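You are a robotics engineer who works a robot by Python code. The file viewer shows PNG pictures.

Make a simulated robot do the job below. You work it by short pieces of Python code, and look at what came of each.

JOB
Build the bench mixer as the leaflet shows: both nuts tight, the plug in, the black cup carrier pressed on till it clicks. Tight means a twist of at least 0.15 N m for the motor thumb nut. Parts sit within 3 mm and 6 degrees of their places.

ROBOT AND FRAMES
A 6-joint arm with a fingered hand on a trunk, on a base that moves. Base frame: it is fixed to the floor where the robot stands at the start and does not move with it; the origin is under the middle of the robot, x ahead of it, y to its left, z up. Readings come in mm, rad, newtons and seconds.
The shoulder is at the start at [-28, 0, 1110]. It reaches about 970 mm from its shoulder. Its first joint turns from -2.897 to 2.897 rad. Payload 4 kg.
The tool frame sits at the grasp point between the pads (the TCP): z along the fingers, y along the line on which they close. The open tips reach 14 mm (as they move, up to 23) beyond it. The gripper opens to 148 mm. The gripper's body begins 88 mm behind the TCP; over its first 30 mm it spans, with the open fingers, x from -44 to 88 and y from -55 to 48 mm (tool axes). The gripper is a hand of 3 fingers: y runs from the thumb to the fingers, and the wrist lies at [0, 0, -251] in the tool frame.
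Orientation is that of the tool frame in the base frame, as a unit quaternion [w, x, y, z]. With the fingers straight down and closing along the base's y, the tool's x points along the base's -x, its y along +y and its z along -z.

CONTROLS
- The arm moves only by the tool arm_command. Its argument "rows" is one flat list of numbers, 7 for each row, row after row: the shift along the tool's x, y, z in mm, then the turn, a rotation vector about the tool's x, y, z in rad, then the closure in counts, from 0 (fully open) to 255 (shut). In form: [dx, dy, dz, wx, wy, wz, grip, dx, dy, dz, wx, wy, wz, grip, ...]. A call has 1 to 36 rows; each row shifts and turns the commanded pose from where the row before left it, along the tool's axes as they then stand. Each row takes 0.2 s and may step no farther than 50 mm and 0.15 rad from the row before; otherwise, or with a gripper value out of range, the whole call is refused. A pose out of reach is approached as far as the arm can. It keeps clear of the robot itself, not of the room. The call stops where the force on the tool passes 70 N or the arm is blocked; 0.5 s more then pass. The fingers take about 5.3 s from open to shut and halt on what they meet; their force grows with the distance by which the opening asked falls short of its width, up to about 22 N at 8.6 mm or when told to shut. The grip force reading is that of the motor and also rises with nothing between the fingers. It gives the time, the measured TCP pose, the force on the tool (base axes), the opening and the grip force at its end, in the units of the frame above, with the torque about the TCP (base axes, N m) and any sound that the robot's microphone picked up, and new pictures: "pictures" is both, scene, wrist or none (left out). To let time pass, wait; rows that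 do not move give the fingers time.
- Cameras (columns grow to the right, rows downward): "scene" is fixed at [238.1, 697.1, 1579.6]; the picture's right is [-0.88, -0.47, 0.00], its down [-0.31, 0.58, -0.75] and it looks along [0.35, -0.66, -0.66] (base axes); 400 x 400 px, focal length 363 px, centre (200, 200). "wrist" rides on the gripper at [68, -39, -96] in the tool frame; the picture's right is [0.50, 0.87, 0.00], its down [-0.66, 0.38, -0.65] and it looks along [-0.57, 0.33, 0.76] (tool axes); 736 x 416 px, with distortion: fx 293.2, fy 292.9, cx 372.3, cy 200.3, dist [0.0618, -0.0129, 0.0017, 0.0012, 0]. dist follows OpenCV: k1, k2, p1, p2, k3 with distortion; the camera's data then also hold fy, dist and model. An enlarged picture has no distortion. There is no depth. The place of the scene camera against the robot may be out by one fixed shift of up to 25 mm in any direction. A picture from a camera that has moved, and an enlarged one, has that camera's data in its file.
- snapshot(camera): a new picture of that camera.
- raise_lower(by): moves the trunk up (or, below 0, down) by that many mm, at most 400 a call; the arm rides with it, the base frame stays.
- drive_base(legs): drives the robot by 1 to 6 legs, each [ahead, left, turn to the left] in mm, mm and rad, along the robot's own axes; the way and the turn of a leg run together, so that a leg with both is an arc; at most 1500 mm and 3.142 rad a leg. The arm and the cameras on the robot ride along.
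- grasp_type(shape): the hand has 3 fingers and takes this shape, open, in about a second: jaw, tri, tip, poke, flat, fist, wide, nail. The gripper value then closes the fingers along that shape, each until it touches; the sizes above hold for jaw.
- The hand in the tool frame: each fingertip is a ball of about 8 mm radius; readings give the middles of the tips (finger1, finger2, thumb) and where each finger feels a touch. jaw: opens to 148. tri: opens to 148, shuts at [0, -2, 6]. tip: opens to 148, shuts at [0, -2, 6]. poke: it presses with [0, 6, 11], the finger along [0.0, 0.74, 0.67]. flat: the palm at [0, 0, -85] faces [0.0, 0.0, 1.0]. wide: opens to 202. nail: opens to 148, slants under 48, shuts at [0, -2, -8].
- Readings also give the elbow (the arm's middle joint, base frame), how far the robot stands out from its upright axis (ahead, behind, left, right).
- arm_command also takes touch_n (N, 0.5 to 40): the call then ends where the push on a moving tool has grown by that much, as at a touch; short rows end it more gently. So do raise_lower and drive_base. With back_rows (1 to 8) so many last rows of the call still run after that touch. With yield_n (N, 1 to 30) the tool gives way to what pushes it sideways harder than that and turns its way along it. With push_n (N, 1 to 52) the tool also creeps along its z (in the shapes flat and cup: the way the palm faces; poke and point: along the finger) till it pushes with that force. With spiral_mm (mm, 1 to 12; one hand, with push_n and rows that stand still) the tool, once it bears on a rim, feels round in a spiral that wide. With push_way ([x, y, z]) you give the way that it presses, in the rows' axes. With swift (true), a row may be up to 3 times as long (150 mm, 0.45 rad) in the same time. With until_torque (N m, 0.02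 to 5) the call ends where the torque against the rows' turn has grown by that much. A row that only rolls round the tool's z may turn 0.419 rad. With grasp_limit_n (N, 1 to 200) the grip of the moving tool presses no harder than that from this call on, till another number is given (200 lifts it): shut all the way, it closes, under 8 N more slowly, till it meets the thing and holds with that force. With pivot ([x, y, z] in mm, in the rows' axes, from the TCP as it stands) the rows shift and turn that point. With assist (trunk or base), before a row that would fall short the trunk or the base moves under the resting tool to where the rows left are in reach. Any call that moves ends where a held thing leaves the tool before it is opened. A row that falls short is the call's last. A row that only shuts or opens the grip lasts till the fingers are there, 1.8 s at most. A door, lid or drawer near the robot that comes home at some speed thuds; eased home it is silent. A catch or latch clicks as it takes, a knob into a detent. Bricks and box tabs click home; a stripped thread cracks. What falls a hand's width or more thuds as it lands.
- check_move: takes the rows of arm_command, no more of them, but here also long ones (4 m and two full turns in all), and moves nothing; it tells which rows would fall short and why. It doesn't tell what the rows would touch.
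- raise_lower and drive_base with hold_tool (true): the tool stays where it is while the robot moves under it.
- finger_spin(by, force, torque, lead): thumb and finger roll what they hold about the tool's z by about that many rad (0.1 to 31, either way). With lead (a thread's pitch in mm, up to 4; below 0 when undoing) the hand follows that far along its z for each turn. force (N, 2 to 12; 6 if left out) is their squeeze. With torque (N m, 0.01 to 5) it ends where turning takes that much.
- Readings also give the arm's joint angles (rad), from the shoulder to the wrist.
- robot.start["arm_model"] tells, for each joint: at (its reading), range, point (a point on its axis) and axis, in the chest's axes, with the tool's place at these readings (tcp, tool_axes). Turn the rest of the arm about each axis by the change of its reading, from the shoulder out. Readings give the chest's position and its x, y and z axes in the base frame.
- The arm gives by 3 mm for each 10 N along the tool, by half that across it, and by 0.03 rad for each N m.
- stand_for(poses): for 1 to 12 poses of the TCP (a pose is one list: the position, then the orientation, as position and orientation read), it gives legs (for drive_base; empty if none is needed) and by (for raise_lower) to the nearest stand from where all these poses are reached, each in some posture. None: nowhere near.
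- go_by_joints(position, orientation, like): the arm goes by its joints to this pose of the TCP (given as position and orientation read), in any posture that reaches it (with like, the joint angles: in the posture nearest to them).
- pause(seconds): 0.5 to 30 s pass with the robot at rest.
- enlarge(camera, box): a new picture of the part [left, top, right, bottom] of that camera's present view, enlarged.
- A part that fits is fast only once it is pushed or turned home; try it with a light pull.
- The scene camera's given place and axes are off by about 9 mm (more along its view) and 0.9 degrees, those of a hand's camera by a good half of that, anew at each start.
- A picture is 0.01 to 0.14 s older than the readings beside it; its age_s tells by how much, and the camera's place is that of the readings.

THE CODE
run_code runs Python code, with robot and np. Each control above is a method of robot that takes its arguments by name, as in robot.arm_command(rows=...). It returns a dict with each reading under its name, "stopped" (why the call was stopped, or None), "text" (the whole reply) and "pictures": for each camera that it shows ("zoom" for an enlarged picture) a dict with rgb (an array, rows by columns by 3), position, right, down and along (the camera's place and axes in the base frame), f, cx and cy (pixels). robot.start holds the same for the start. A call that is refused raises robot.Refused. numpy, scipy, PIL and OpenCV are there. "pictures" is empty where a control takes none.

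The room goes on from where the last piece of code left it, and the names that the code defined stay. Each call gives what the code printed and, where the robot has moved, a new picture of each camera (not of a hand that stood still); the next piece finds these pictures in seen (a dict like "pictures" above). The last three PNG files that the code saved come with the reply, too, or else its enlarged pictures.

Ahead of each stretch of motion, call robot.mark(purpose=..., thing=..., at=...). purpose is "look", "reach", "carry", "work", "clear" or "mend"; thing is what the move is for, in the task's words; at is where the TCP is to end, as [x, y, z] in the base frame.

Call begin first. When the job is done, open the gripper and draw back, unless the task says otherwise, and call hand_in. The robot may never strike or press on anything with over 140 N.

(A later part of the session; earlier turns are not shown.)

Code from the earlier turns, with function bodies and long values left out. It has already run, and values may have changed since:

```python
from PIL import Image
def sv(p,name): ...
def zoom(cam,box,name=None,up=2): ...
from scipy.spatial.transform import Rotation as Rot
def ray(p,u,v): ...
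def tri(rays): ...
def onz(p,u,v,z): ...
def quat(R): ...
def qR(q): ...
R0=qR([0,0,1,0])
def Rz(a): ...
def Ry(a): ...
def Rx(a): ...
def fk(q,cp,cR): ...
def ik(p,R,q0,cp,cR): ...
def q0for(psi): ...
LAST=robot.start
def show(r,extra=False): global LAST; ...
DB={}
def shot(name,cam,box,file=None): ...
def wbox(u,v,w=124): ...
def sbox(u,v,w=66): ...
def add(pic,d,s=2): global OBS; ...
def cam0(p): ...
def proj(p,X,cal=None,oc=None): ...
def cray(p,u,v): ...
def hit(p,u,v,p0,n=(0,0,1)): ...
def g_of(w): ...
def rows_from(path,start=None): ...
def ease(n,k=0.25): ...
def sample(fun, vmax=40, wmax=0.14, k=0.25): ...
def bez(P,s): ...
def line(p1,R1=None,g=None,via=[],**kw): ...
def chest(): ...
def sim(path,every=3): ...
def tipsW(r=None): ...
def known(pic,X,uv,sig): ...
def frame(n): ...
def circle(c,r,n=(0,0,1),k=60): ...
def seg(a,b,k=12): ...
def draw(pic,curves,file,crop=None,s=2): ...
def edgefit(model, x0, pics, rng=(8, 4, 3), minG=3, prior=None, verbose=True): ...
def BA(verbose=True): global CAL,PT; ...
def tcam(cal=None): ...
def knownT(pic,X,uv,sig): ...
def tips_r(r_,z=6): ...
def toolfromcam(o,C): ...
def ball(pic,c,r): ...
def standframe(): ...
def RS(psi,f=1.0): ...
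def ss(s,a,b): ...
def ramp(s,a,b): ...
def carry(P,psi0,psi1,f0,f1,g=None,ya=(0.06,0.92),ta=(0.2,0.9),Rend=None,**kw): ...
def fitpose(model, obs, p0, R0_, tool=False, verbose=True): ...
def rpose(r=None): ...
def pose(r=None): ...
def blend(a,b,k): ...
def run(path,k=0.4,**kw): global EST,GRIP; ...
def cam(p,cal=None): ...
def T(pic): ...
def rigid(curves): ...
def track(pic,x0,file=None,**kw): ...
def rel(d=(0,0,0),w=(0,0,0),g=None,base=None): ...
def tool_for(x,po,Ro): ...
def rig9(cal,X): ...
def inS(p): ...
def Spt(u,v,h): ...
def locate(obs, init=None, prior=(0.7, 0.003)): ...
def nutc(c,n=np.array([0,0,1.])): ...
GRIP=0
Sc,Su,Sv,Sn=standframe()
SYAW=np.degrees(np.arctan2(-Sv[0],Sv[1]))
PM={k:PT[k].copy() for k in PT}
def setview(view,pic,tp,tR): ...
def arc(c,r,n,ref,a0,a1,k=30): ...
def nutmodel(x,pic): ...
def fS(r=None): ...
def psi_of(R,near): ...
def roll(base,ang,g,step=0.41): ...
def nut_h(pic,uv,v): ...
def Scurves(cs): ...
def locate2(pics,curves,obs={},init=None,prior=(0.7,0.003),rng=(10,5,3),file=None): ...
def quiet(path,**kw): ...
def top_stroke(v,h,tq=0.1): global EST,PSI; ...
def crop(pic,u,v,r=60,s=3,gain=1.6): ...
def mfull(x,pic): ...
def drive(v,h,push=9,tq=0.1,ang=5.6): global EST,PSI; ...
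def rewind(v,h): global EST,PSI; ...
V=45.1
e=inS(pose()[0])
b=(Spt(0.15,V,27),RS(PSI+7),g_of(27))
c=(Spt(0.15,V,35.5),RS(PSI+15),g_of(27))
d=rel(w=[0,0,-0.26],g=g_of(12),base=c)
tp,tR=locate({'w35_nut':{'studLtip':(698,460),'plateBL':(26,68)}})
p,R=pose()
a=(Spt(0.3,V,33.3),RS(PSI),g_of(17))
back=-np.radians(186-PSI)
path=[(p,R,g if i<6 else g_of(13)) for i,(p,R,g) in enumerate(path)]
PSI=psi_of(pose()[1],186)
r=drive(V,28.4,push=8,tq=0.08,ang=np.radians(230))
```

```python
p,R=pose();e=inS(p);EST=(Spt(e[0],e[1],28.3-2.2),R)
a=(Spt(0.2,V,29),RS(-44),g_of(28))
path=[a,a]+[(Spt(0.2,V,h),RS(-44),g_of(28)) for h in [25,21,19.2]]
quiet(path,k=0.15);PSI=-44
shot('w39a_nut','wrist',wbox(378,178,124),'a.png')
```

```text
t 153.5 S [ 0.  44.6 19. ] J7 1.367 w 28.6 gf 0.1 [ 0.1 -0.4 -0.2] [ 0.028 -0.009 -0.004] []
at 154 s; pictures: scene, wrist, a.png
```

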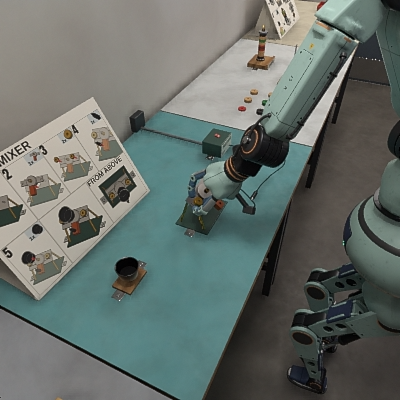

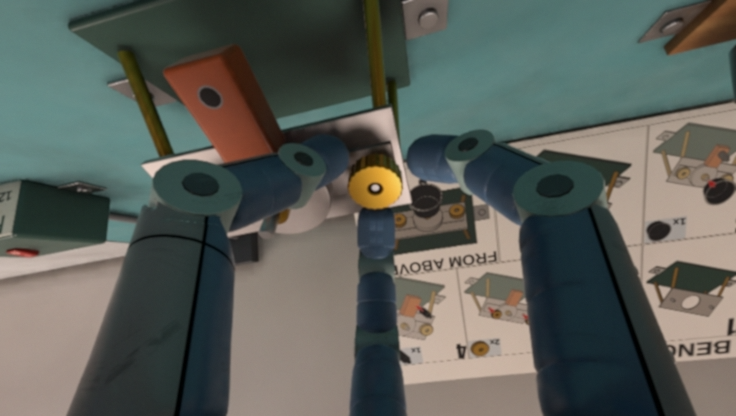

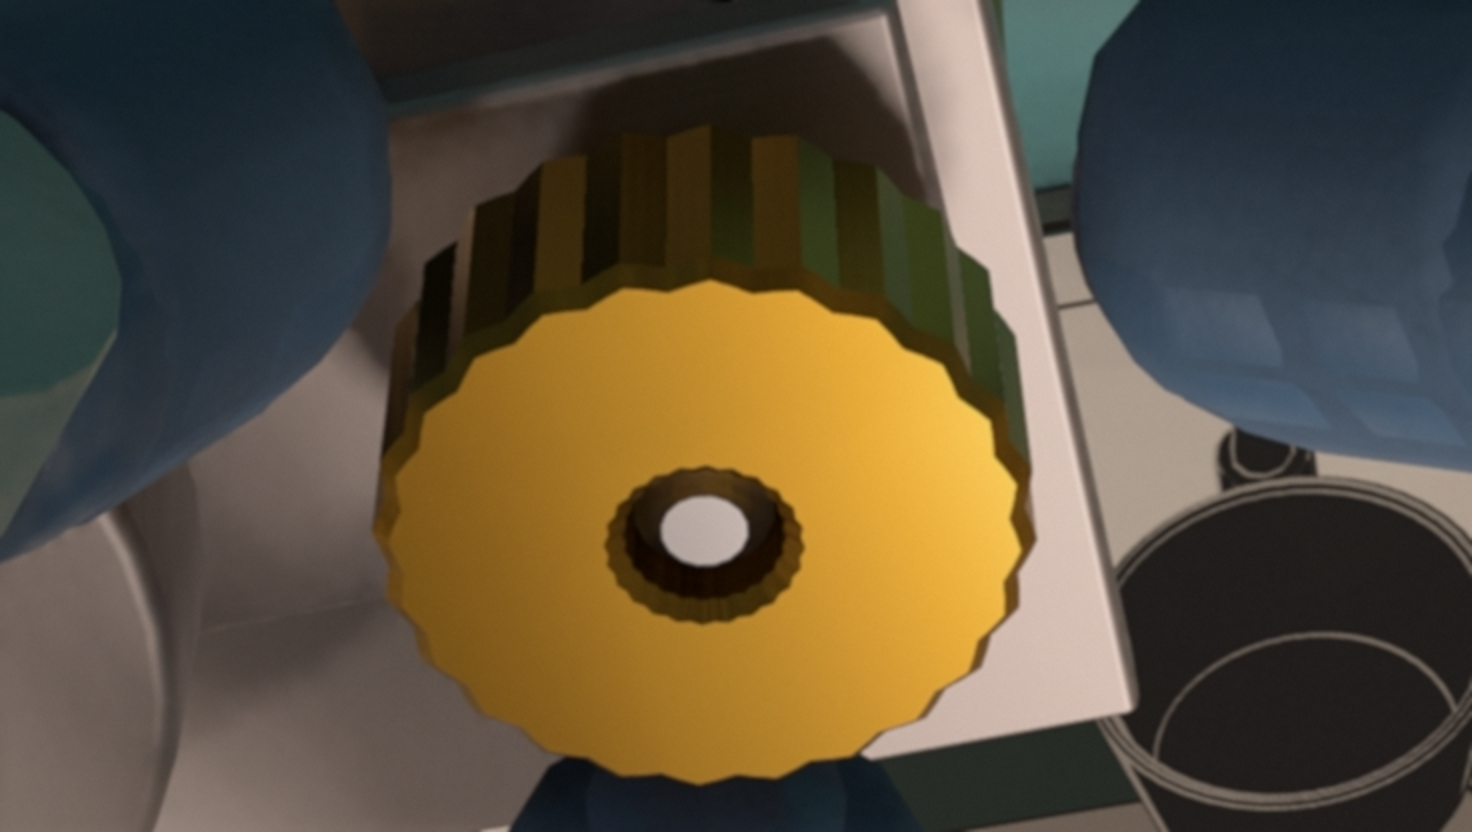

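```python
a=rel([-0.3,-0.5,0],g=255)
quiet([a,a,a,a],grasp_limit_n=18,k=0.1)
shot('w39b_nut','wrist',wbox(378,178,124),'a.png')
j0=LAST['joint angles'][6]
r=quiet(roll(rel(),0.66,255,0.066),until_torque=0.27,k=0.1);print(LAST['joint angles'][6]-j0,r['fingertips'])
shot('w39_nut','wrist',wbox(378,178,124),'b.png')
```

```text
t 155.1 S [-0.8 43.7 18. ] J7 1.372 w 18.5 gf 17.8 [1.7 0.7 1.1] [ 0.017  0.02  -0.025] ['touch: [[8.6, 5.8, 5.4], [-11.3, 5.8, 5.5], [-1.1, -11.0, 5.6]]']
t 157.6 S [-1.2 43.8 17.7] J7 2.04 w 17.7 gf 18.0 [ 0.6  0.8 -0.4] [-0.011  0.033  0.152] ['touch: [[10.0, 4.3, 5.3], [-8.7, 7.0, 5.0], [-0.2, -11.0, 6.3]]']
0.6679999999999999 [[15.7, 7.3, 5.7], [-14.9, 9.0, 5.1], [0.9, -16.0, 5.7]]
at 158 s; pictures: scene, wrist, a.png, b.png
```

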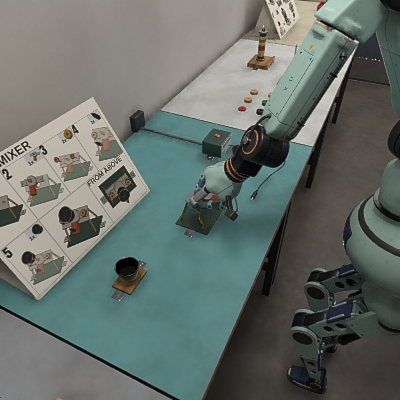

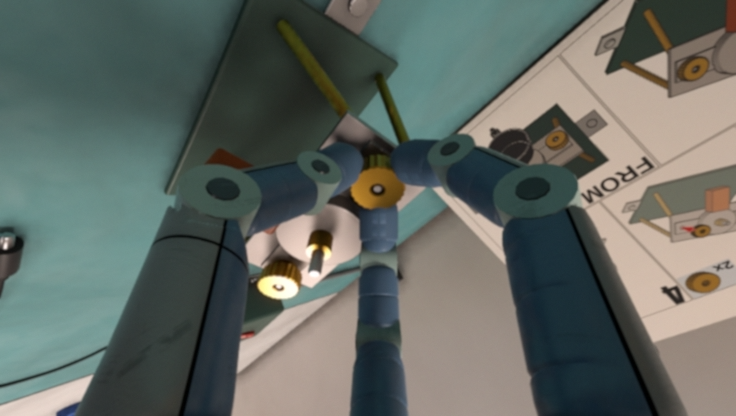

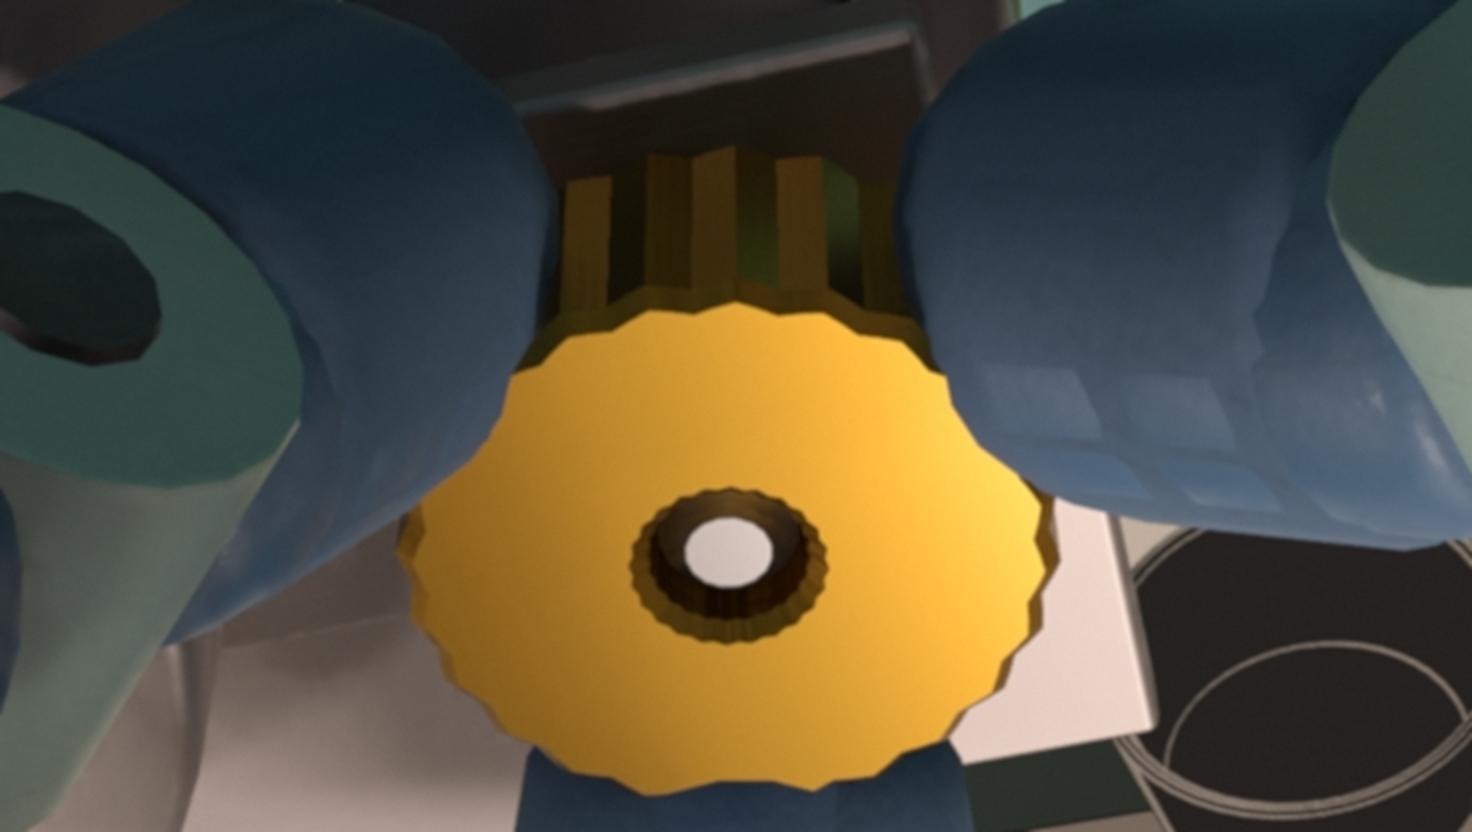

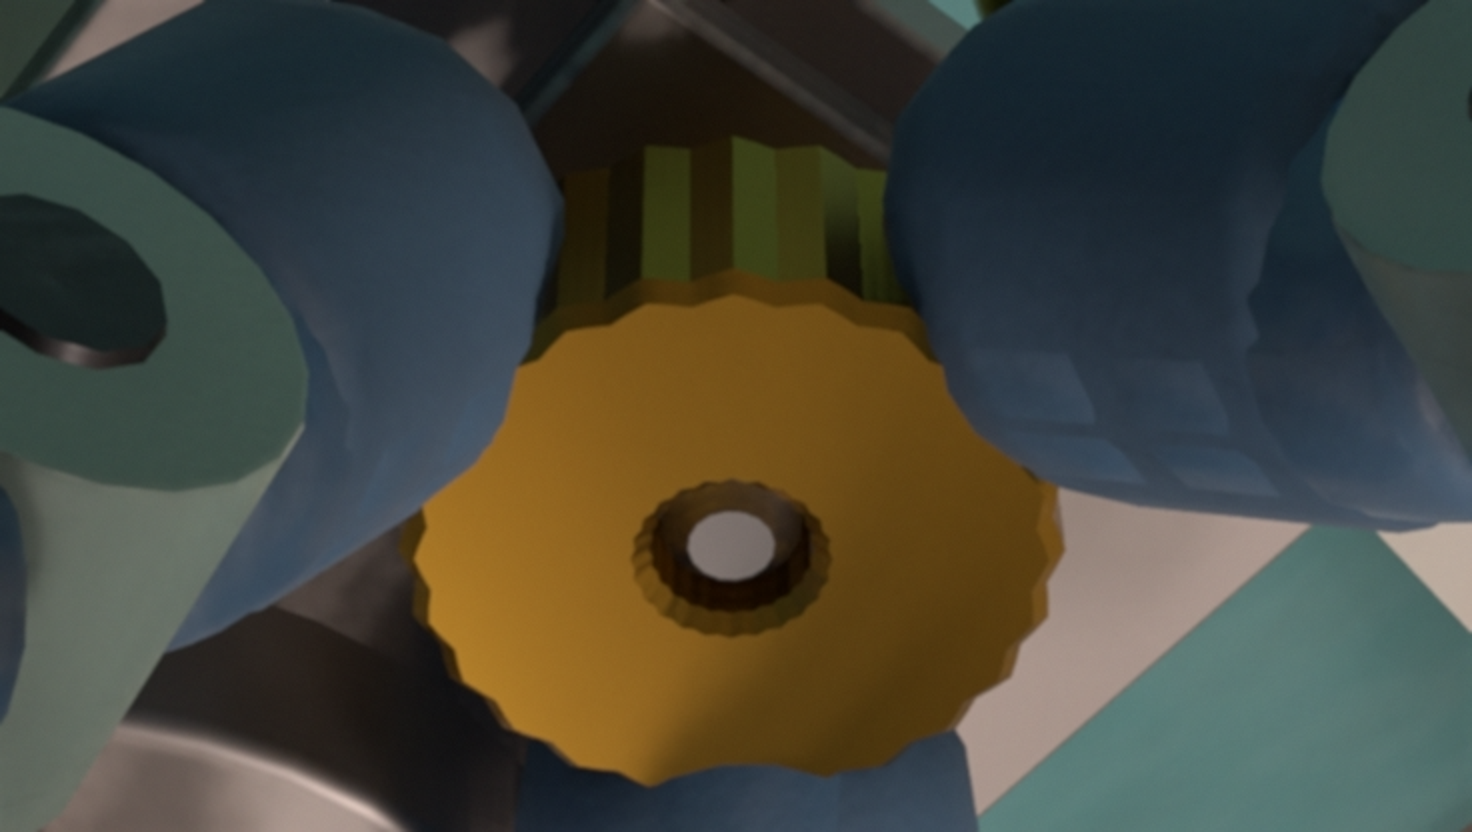

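```python
a=rel(w=[0,0,-0.05],g=g_of(27))
quiet([rel(g=g_of(25)),a]+roll(a,-0.61,g_of(27),0.31),k=0.1)
a=rel(g=255)
quiet([a,a,a,a],grasp_limit_n=18,k=0.1)
shot('w40b_nut','wrist',wbox(378,178,124),'a.png')
j0=LAST['joint angles'][6]
r=quiet(roll(rel(),0.58,255,0.058),until_torque=0.28,k=0.1);print(LAST['joint angles'][6]-j0,r['fingertips'])
shot('w40_nut','wrist',wbox(378,178,124),'b.png');shot('s40_nut','scene',sbox(203,192),'c.png')
```

```text
t 159.4 S [-1.2 43.6 18. ] J7 1.389 w 26.9 gf 0.1 [ 0.8 -1.  -0.2] [-0.033 -0.001 -0.023] []
t 160.9 S [-1.  43.6 17.4] J7 1.393 w 20.0 gf 18.2 [ 0.1  0.2 -0. ] [ 0.004  0.029 -0.059] ['touch: [[11.2, 4.6, 4.6], [-10.1, 5.4, 5.2], [-1.7, -10.9, 5.9]]']
t 164.2 S [-0.1 45.8 18.5] J7 1.969 w 19.2 gf 18.2 [ 0.6  3.3 -0.5] [ 0.017 -0.024  0.27 ] ['touch: [[8.3, 4.9, 4.7], [-10.9, 6.5, 6.2], [-0.9, -11.0, 4.5]]']
0.5760000000000001 [[13.8, 5.3, 3.9], [-13.0, 11.4, 5.7], [-0.9, -16.3, 4.9]]
at 164 s; pictures: scene, wrist, a.png, b.png, c.png
```

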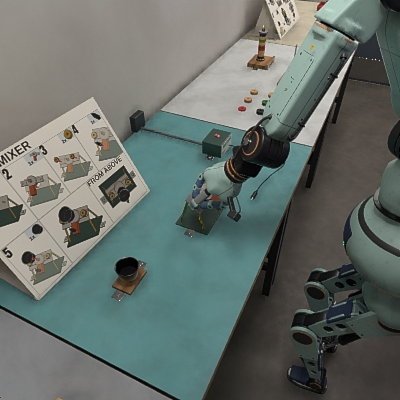

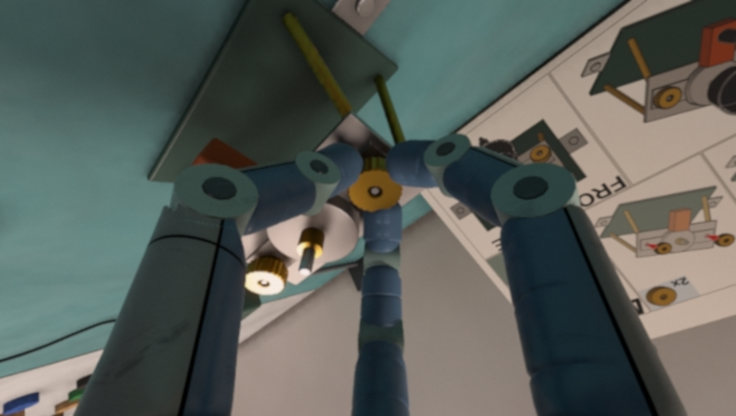

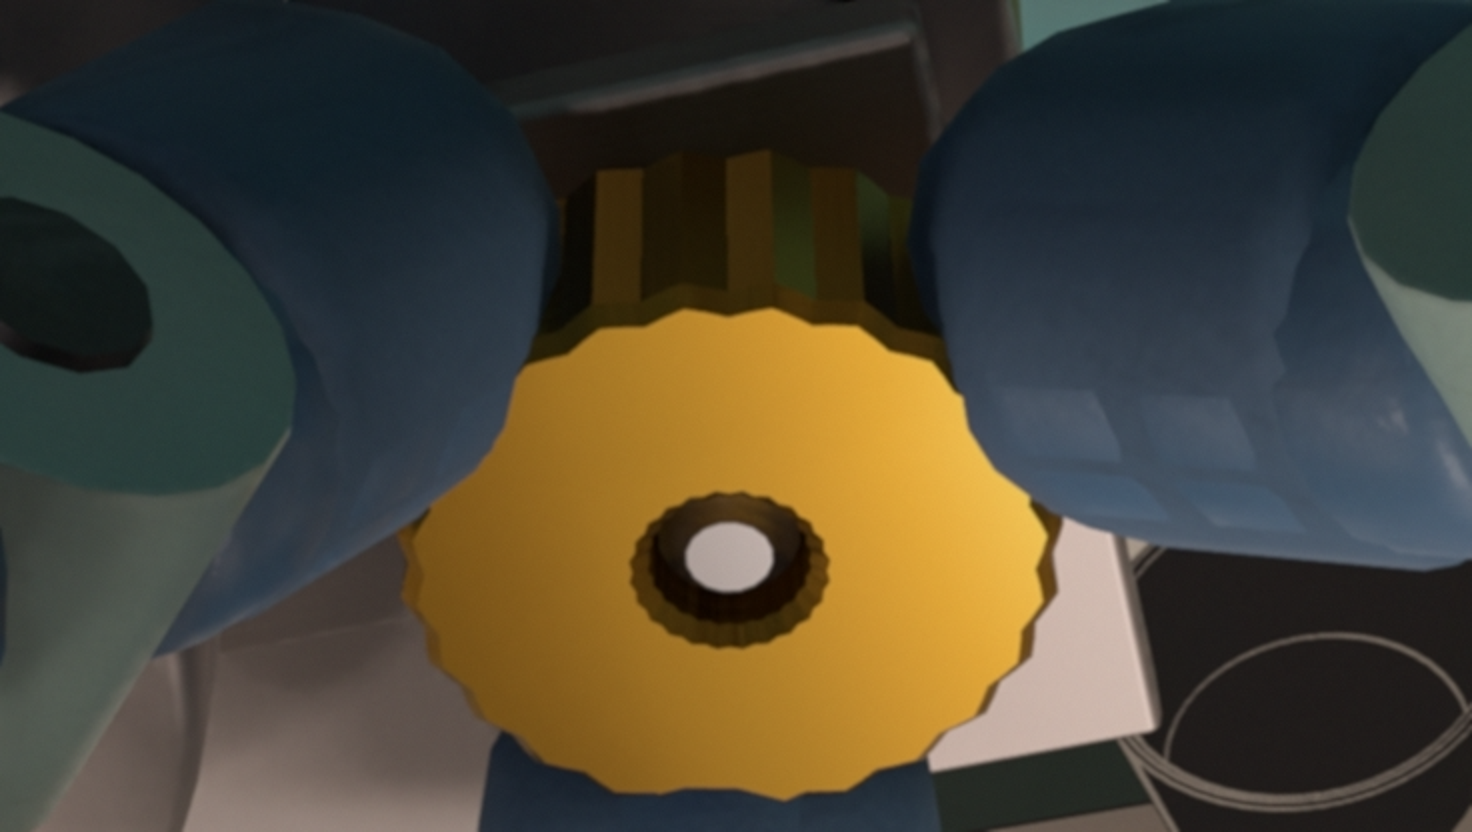

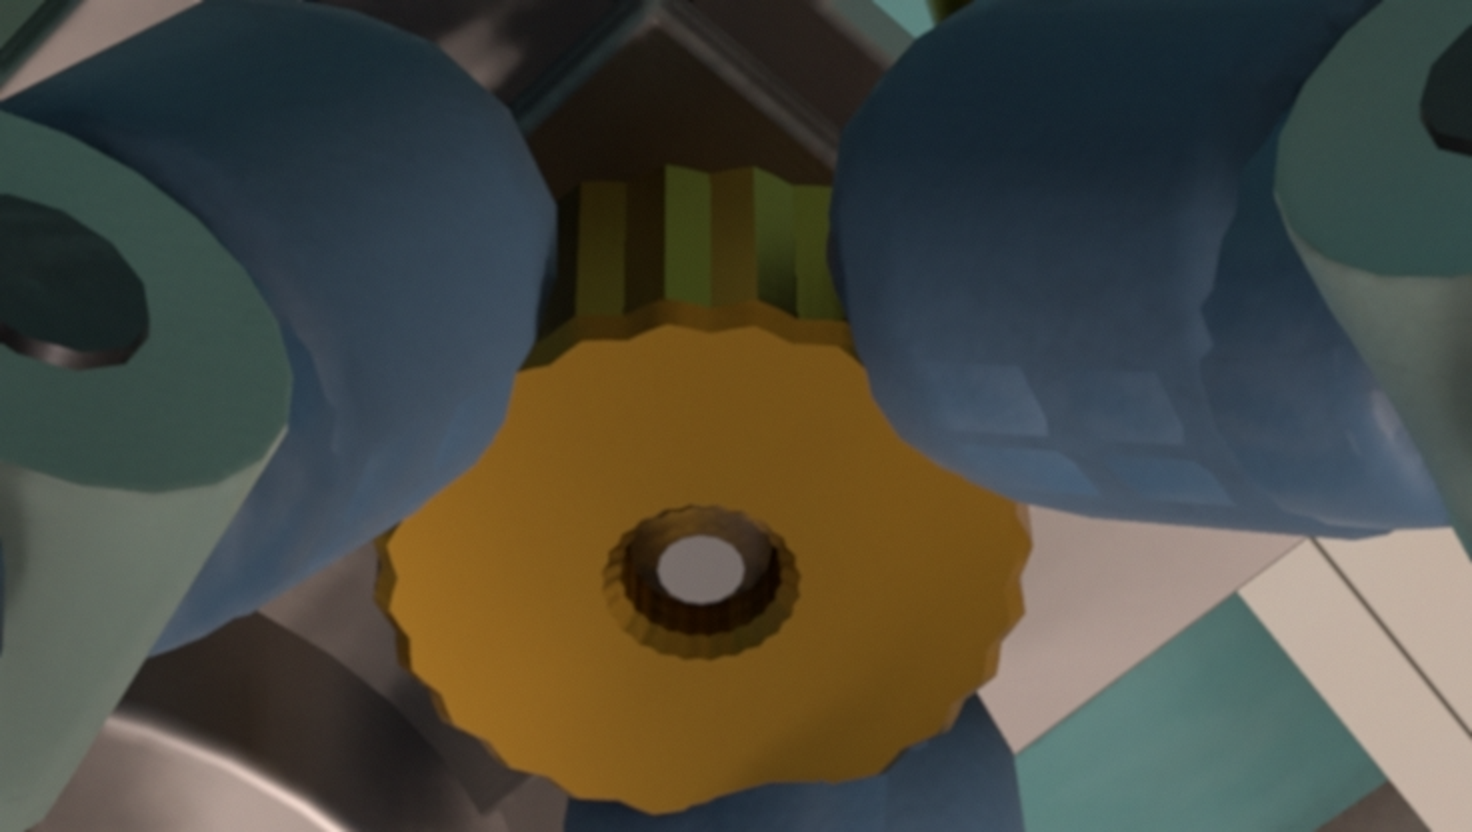

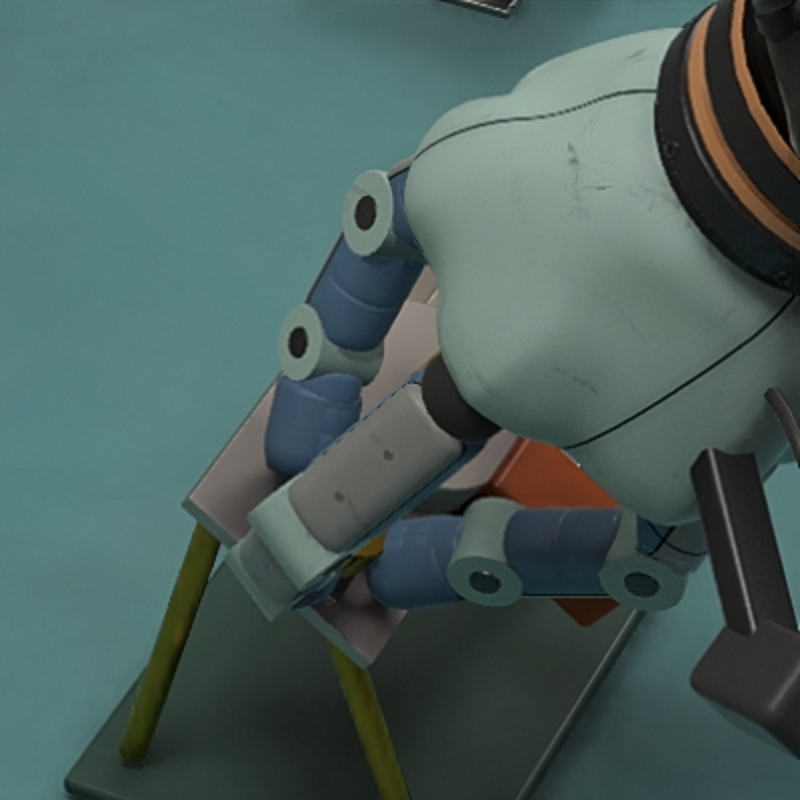

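```python
shot('s41_plug','scene',sbox(255,190))
def cyl(pic,a,b,r0,r1=None,k=10):
    r1=r0 if r1 is None else r1
    o,_=cam(DB[pic]);n=np.cross(b-a,a-o);n/=np.linalg.norm(n)
    return [seg(a+s*r0*n,b+s*r1*n,k) for s in(1,-1)]
def dirv(az,el): return np.array([np.cos(el)*np.cos(az),np.cos(el)*np.sin(az),np.sin(el)])
def plugm(x,pic):
    f=x[:3];d=dirv(x[3],x[4]);R_,L,lt,ls=x[5:9];ref=cam(DB[pic])[0]-f
    cs=cyl(pic,f-1.5*d,f-(L-1.5)*d,R_)+cyl(pic,f+4*d,f+(lt-1.5)*d,2.75,k=5)+cyl(pic,f-(L+4)*d,f-(L+ls-1)*d,x[9],x[10],k=5)
    if ref@d>0: cs+=[arc(f-(L-0.3)*d,R_-0.2,d,ref,-80,80,14),arc(f-0.3*d,R_-0.2,d,ref,95,130,5),arc(f-0.3*d,R_-0.2,d,ref,230,265,5),arc(f+(lt-0.3)*d,2.3,d,ref,120,240,8),arc(f-(L+ls)*d,x[10],d,ref,-80,80,6)]
    else: cs+=[arc(f-0.3*d,R_-0.2,d,ref,-80,80,14),arc(f-(L-0.3)*d,R_-0.2,d,ref,95,130,5),arc(f-(L-0.3)*d,R_-0.2,d,ref,230,265,5),arc(f+(lt-0.3)*d,2.3,d,ref,-60,60,8),arc(f-(L+ls)*d,x[10],d,ref,-80,80,6)]
    return cs
pp=['w1_plug','w0_plug','s41_plug']
xp=edgefit(plugm,[477.3,-62.5,866,np.pi/2,0,6.5,26,9.5,10,3.5,2.7],pp,rng=(6,4,2.5))
ims=[]
for pic in pp:
    uv=proj(pic,xp[:3]-13*dirv(*xp[3:5]))*5;draw(pic,plugm(xp,pic),'t.png',s=5,crop=[int(uv[0]-340),int(uv[1]-260),int(uv[0]+340),int(uv[1]+260)]);ims.append(np.array(Image.open('t.png').resize((680,520))))
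import os;os.remove('t.png')
Image.fromarray(np.hstack(ims[:2])).save('a.png');Image.fromarray(ims[2]).save('b.png')
# cord
cord=[(10,38),(60,48),(120,76),(180,101),(235,109),(310,98),(390,80),(460,73),(540,83),(610,106),(665,150),(690,205),(686,260),(655,303),(590,352),(520,403),(470,455),(410,512),(375,555),(356,583)]
CP=np.array([hit('s0_plug',u/2,v/2,z) for (u,v),z in zip(cord,[885,882,872,864]+[862]*14+[864,866])]);print(CP.round(0).tolist(),np.linalg.norm(np.diff(CP,axis=0),axis=1).sum())
SOCK=Spt(50.1,1.1,16.4);print(SOCK,np.linalg.norm(SOCK+36*Sn-CP[0]))
```

```text
fit [477.516 -61.934 865.672   1.57    0.002   6.036  26.292   8.547  10.322   3.453   2.791] n 231 med 0.27 inl 0.86
[[636.0, -250.0, 885.0], [624.0, -256.0, 882.0], [609.0, -265.0, 872.0], [594.0, -272.0, 864.0], [580.0, -278.0, 862.0], [563.0, -292.0, 862.0], [546.0, -311.0, 862.0], [530.0, -323.0, 862.0], [509.0, -328.0, 862.0], [488.0, -326.0, 862.0], [468.0, -313.0, 862.0], [454.0, -291.0, 862.0], [447.0, -267.0, 862.0], [449.0, -245.0, 862.0], [457.0, -218.0, 862.0], [466.0, -190.0, 862.0], [470.0, -164.0, 862.0], [476.0, -136.0, 862.0], [477.0, -115.0, 864.0], [477.0, -100.0, 866.0]] 423.81648105483487
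[527.537  52.32  918.555] 334.2771038448864
at 164 s; pictures: a.png, b.png
```

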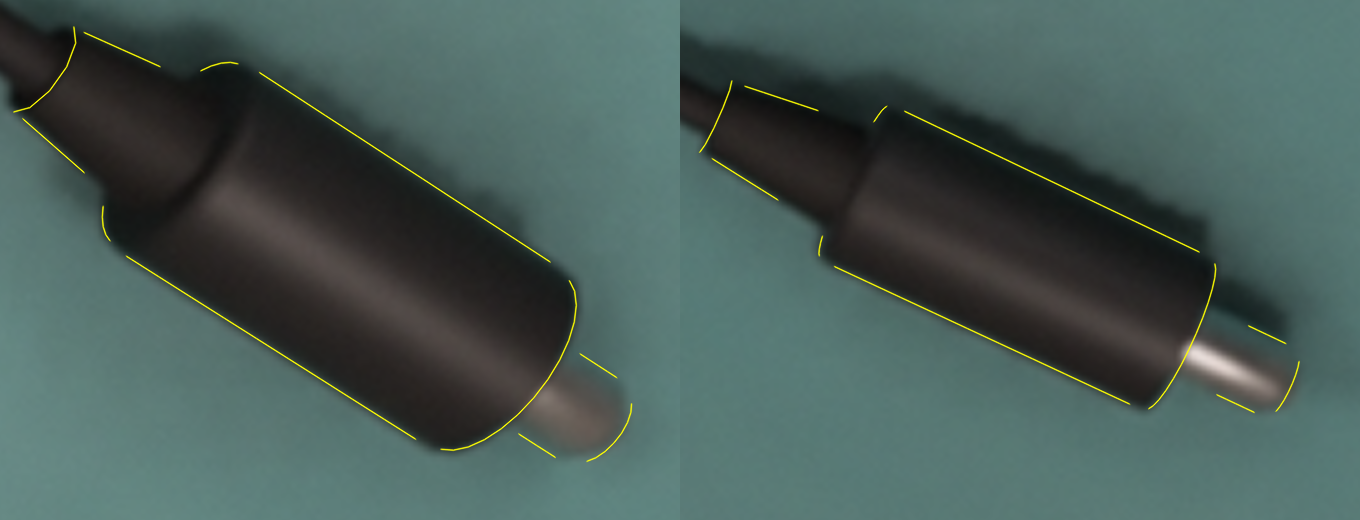

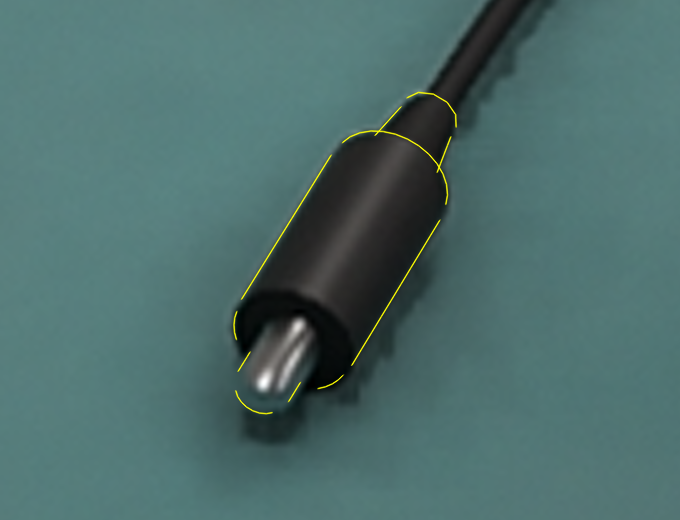

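```python
robot.mark(purpose='clear',thing='left thumb nut',at=list(map(float,Spt(0,V,40))))
a=rel(w=[0,0,-0.12],g=g_of(27))
quiet([a,a],k=0.15);PSI=psi_of(pose()[1],-70)
TH=42
Rp=Rx(TH)@Rz(-60)@R0
E3=np.array([0.866,0.5,0])
PF=xp[:3].copy()
mid=np.array([PF[0],PF[1]-21.5,868.7])
Tp=mid-Rp@(np.array([0,0,6])-8*E3);print(Tp,Rp@E3)
p0,Ra=pose();tgt=Tp+[0,0,17]
w=Rot.from_matrix(Ra.T@Rp).as_rotvec()
def fun(s):
    return bez([p0,p0+130*Sn,tgt+[0,-30,150],tgt],s),Rx(TH*ss(s,0.35,0.92))@RS(PSI+(-60-SYAW-PSI)*ss(s,0.1,0.9),1-ss(s,0.1,0.7))@Rot.from_rotvec(Rot.from_matrix(RS(PSI).T@Ra).as_rotvec()*(1-s)).as_matrix(),(GRIP if s<0.3 else g_of(24))
path=sample(fun,vmax=24,wmax=0.09,k=0.22)
print(len(path));sim(path,2);print([inS(p).round(0).tolist() for p,_,_ in path]);print(robot.check_move(rows=rows_from(path))['text'])
```

```text
t 165.0 S [ 0.8 44.5 18.2] J7 1.852 w 24.4 gf 0.0 [0.7 0.7 0.2] [-0.051 -0.042 -0.012] []
[477.516 -81.504 878.512] [0.    0.743 0.669]
21
0 [562.  97. 954.] [-0.68  0.27  0.    2.26 -1.66  0.44  1.82] 0.0 0.3 0.03
2 [546.  91. 976.] [-0.7   0.19  0.    2.3  -1.55  0.45  1.72] 0.0 0.26 0.06
4 [ 522.   67. 1005.] [-0.67  0.05  0.    2.33 -1.16  0.43  1.29] 0.0 0.23 0.3
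6 [ 506.   35. 1018.] [-0.56 -0.02  0.    2.29 -0.56  0.49  0.6 ] 0.0 0.28 0.32
8 [ 496.    5. 1020.] [-0.39 -0.05  0.    2.26 -0.1   0.57  0.03] 0.0 0.31 0.28
10 [ 489.  -20. 1015.] [-0.2  -0.03  0.    2.25  0.27  0.66 -0.47] 0.0 0.32 0.24
12 [ 485.  -43. 1004.] [-0.01  0.03  0.    2.25  0.55  0.78 -0.88] 0.0 0.32 0.2
14 [481. -64. 986.] [ 0.16  0.12  0.    2.27  0.77  0.88 -1.26] 0.0 0.3 0.18
16 [478. -82. 950.] [ 0.3   0.29  0.    2.27  0.93  0.96 -1.58] 0.0 0.29 0.15
18 [478. -84. 913.] [ 0.31  0.4   0.    2.27  1.    0.92 -1.71] 0.0 0.29 0.04
20 [478. -82. 896.] [ 0.3   0.44  0.    2.27  1.04  0.89 -1.75] 0.0 0.29 0.02
[[-0.0, 44.0, 25.0], [0.0, 43.0, 36.0], [1.0, 39.0, 52.0], [2.0, 31.0, 71.0], [4.0, 16.0, 89.0], [7.0, -0.0, 102.0], [10.0, -16.0, 110.0], [14.0, -31.0, 115.0], [18.0, -45.0, 118.0], [23.0, -58.0, 119.0], [27.0, -70.0, 118.0], [32.0, -81.0, 116.0], [38.0, -92.0, 113.0], [44.0, -103.0, 108.0], [52.0, -113.0, 100.0], [62.0, -123.0, 90.0], [75.0, -131.0, 73.0], [88.0, -134.0, 56.0], [98.0, -134.0, 43.0], [104.0, -132.0, 34.0], [108.0, -131.0, 29.0]]
every row is in reach
fingertips at the last pose, as now bent (base frame): [[475.0, -64.0, 903.0], [496.0, -83.0, 886.0], [461.0, -85.0, 885.0]]
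at 165 s; pictures: scene, wrist
```

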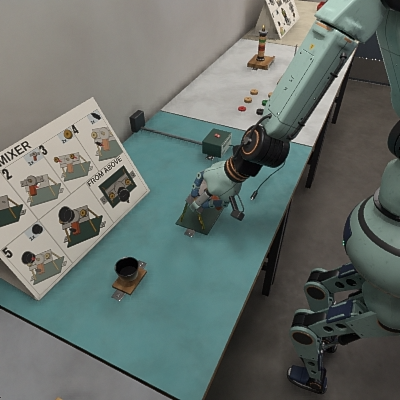

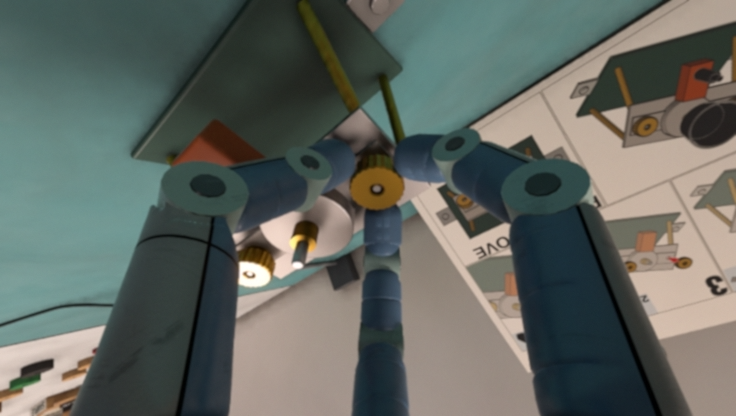

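```python
robot.mark(purpose='reach',thing='plug',at=list(map(float,Tp)))
r=run(path,k=0.25)
shot('w42_plug','wrist',wbox(376,175,300),'a.png');shot('s42_plug','scene',sbox(256,180),'b.png')
```

```text
time_s: 169.7
position: [477.7, -80.8, 895.9]
orientation: [-0.179, 0.467, 0.808, 0.312]
wrist_force: [-0.2, 0.4, -0.5]
torque: [-0.04, 0.02, -0.03]
gripper_width: 23.8
grasp_force: 0.1
fingertips: [[17.1, 9.7, 6.3], [-17.0, 10.4, 5.7], [0.8, -20.0, 6.5]]
joint angles: [0.3, 0.443, 0.0, 2.276, 1.052, 0.888, -1.763]
joints allow a turn about the tool's z of: [4.712, -1.222]
stopped: None
err [0.2 0.7 0.4] [ 2.7 -1.5 -1.5]
at 170 s; pictures: scene, wrist, a.png, b.png
```

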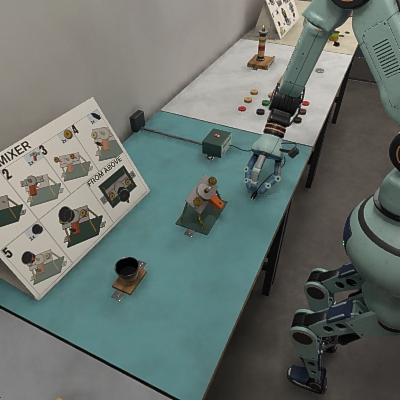

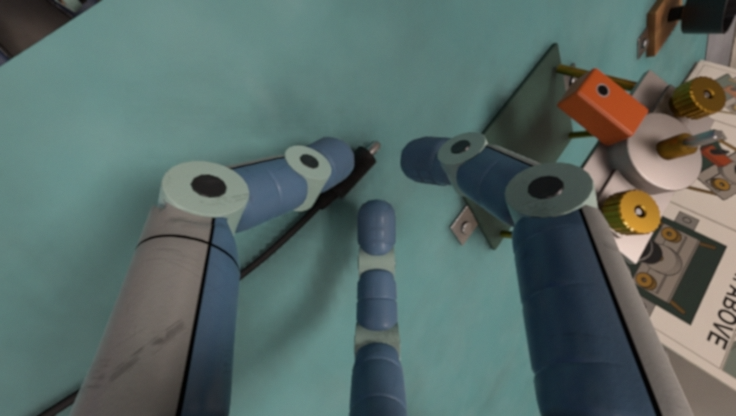

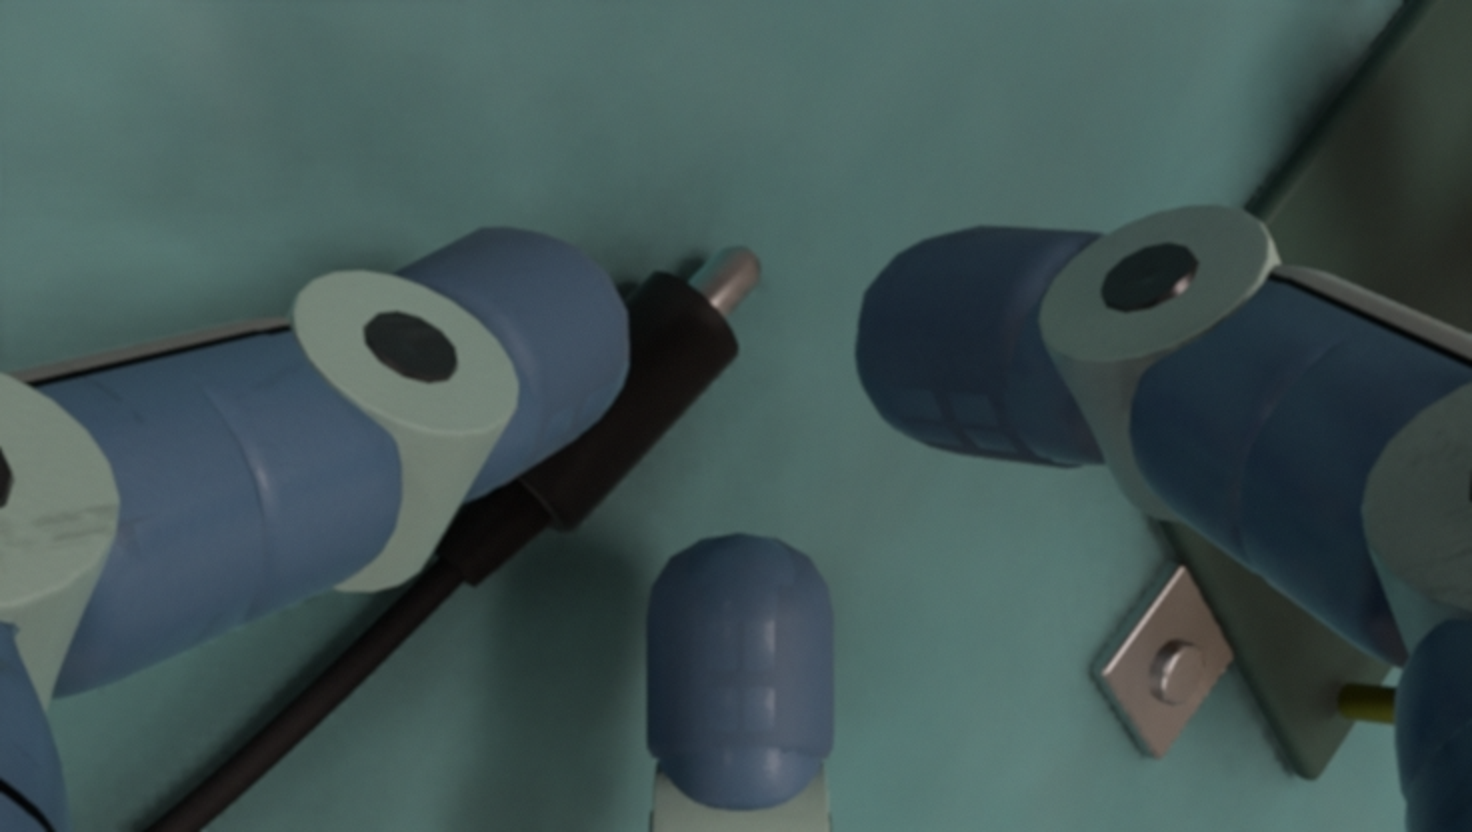

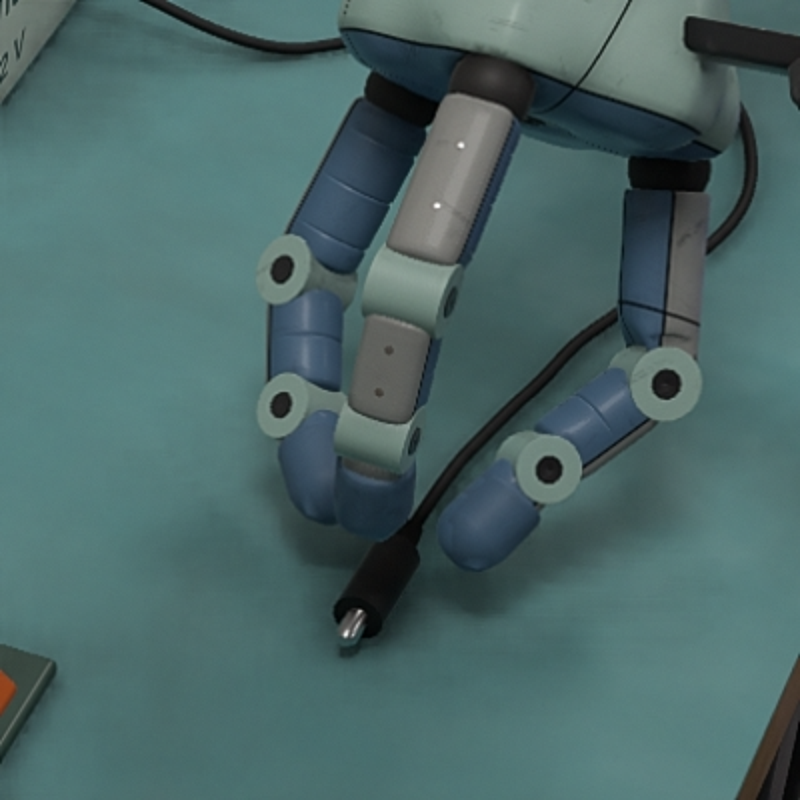

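```python
PD=dirv(*xp[3:5])
PM['pF']=PF;PM['pS']=PF-36.5*PD
tp,tR=locate({'w42_plug':{'boltR':(1182,672),'pS':(455,568),'pF':(697,309)}})
setview('w42','w42_plug',tp,tR);print(tp-pose()[0],tp)
def plugdraw(pic,f,d):
    return cyl(pic,f,f-26.2*d,6.03)+cyl(pic,f,f+9*d,2.75)+cyl(pic,f-26.2*d,f-36.5*d,4,2.8)+[circle(f,6.03,d),circle(f-26.2*d,6.03,d),circle(f+9*d,2.3,d),circle(f-36.5*d,2.8,d)]
draw('w42_plug',plugdraw('w42_plug',PF,PD)+[PM['boltR']],'a.png',crop=[300,150,1300,780])
```

```text
loc [-0.72 -0.   -1.22] [ 1.1  0.1 -2. ] [ 0.1 -0.2 -0.6 -1.7  0.4  1.7 -1.  -0.  -1.7  0.4  0.  -0.7]
[-0.717 -0.003 -1.218] [476.845 -81.331 894.391]
at 170 s; pictures: a.png
```

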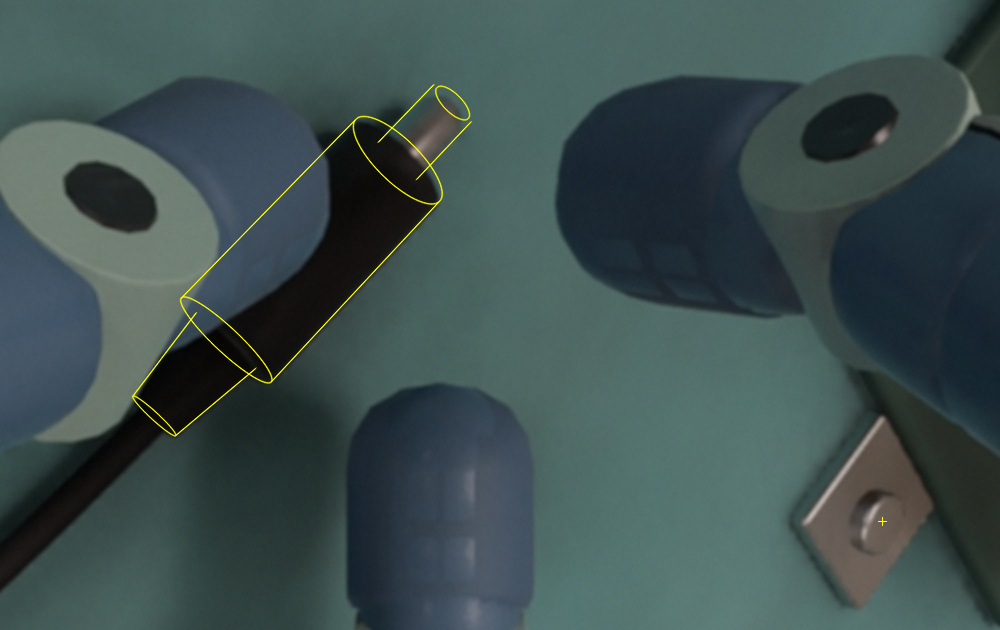

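```python
EST=blend(pose(),(tp,tR),0.8)
path=[(Tp+[0,0,dz],Rp,GRIP) for dz in [12,8,5,3.5,2.5,1.5,0.7,0,-0.7,-1.4,-2.1]]
r=run(path,touch_n=2.5);print(pose()[0]-Tp)
shot('w43_plug','wrist',wbox(376,175,300),'a.png');shot('s43_plug','scene',sbox(256,180),'b.png')
print(tipsW())
```

```text
time_s: 171.8
position: [476.8, -81.5, 880.7]
orientation: [-0.178, 0.468, 0.808, 0.312]
wrist_force: [0.7, 0.0, 0.0]
torque: [0.02, 0.02, 0.04]
gripper_width: 24.6
grasp_force: 0.0
fingertips: [[17.1, 9.7, 6.3], [-17.0, 10.4, 5.7], [0.8, -20.0, 6.5]]
joint angles: [0.298, 0.482, 0.0, 2.269, 1.077, 0.871, -1.798]
joints allow a turn about the tool's z of: [4.712, -1.222]
stopped in row 8: the force on the tool changed by as much as was asked; the commanded pose now lies on the row's line, as far along as the tool got
stopped: stopped in row 8: the force on the tool changed by as much as was asked; the commanded pose now lies on the row's line, as far along as the tool got
err [-0.7  0.   4.3] [ 1.4 -2.5 -3.7]
[-0.716  0.004  2.188]
[[476.7   -62.687 889.199]
 [494.321 -84.813 870.132]
 [459.098 -83.985 869.594]]
at 172 s; pictures: scene, wrist, a.png, b.png
```

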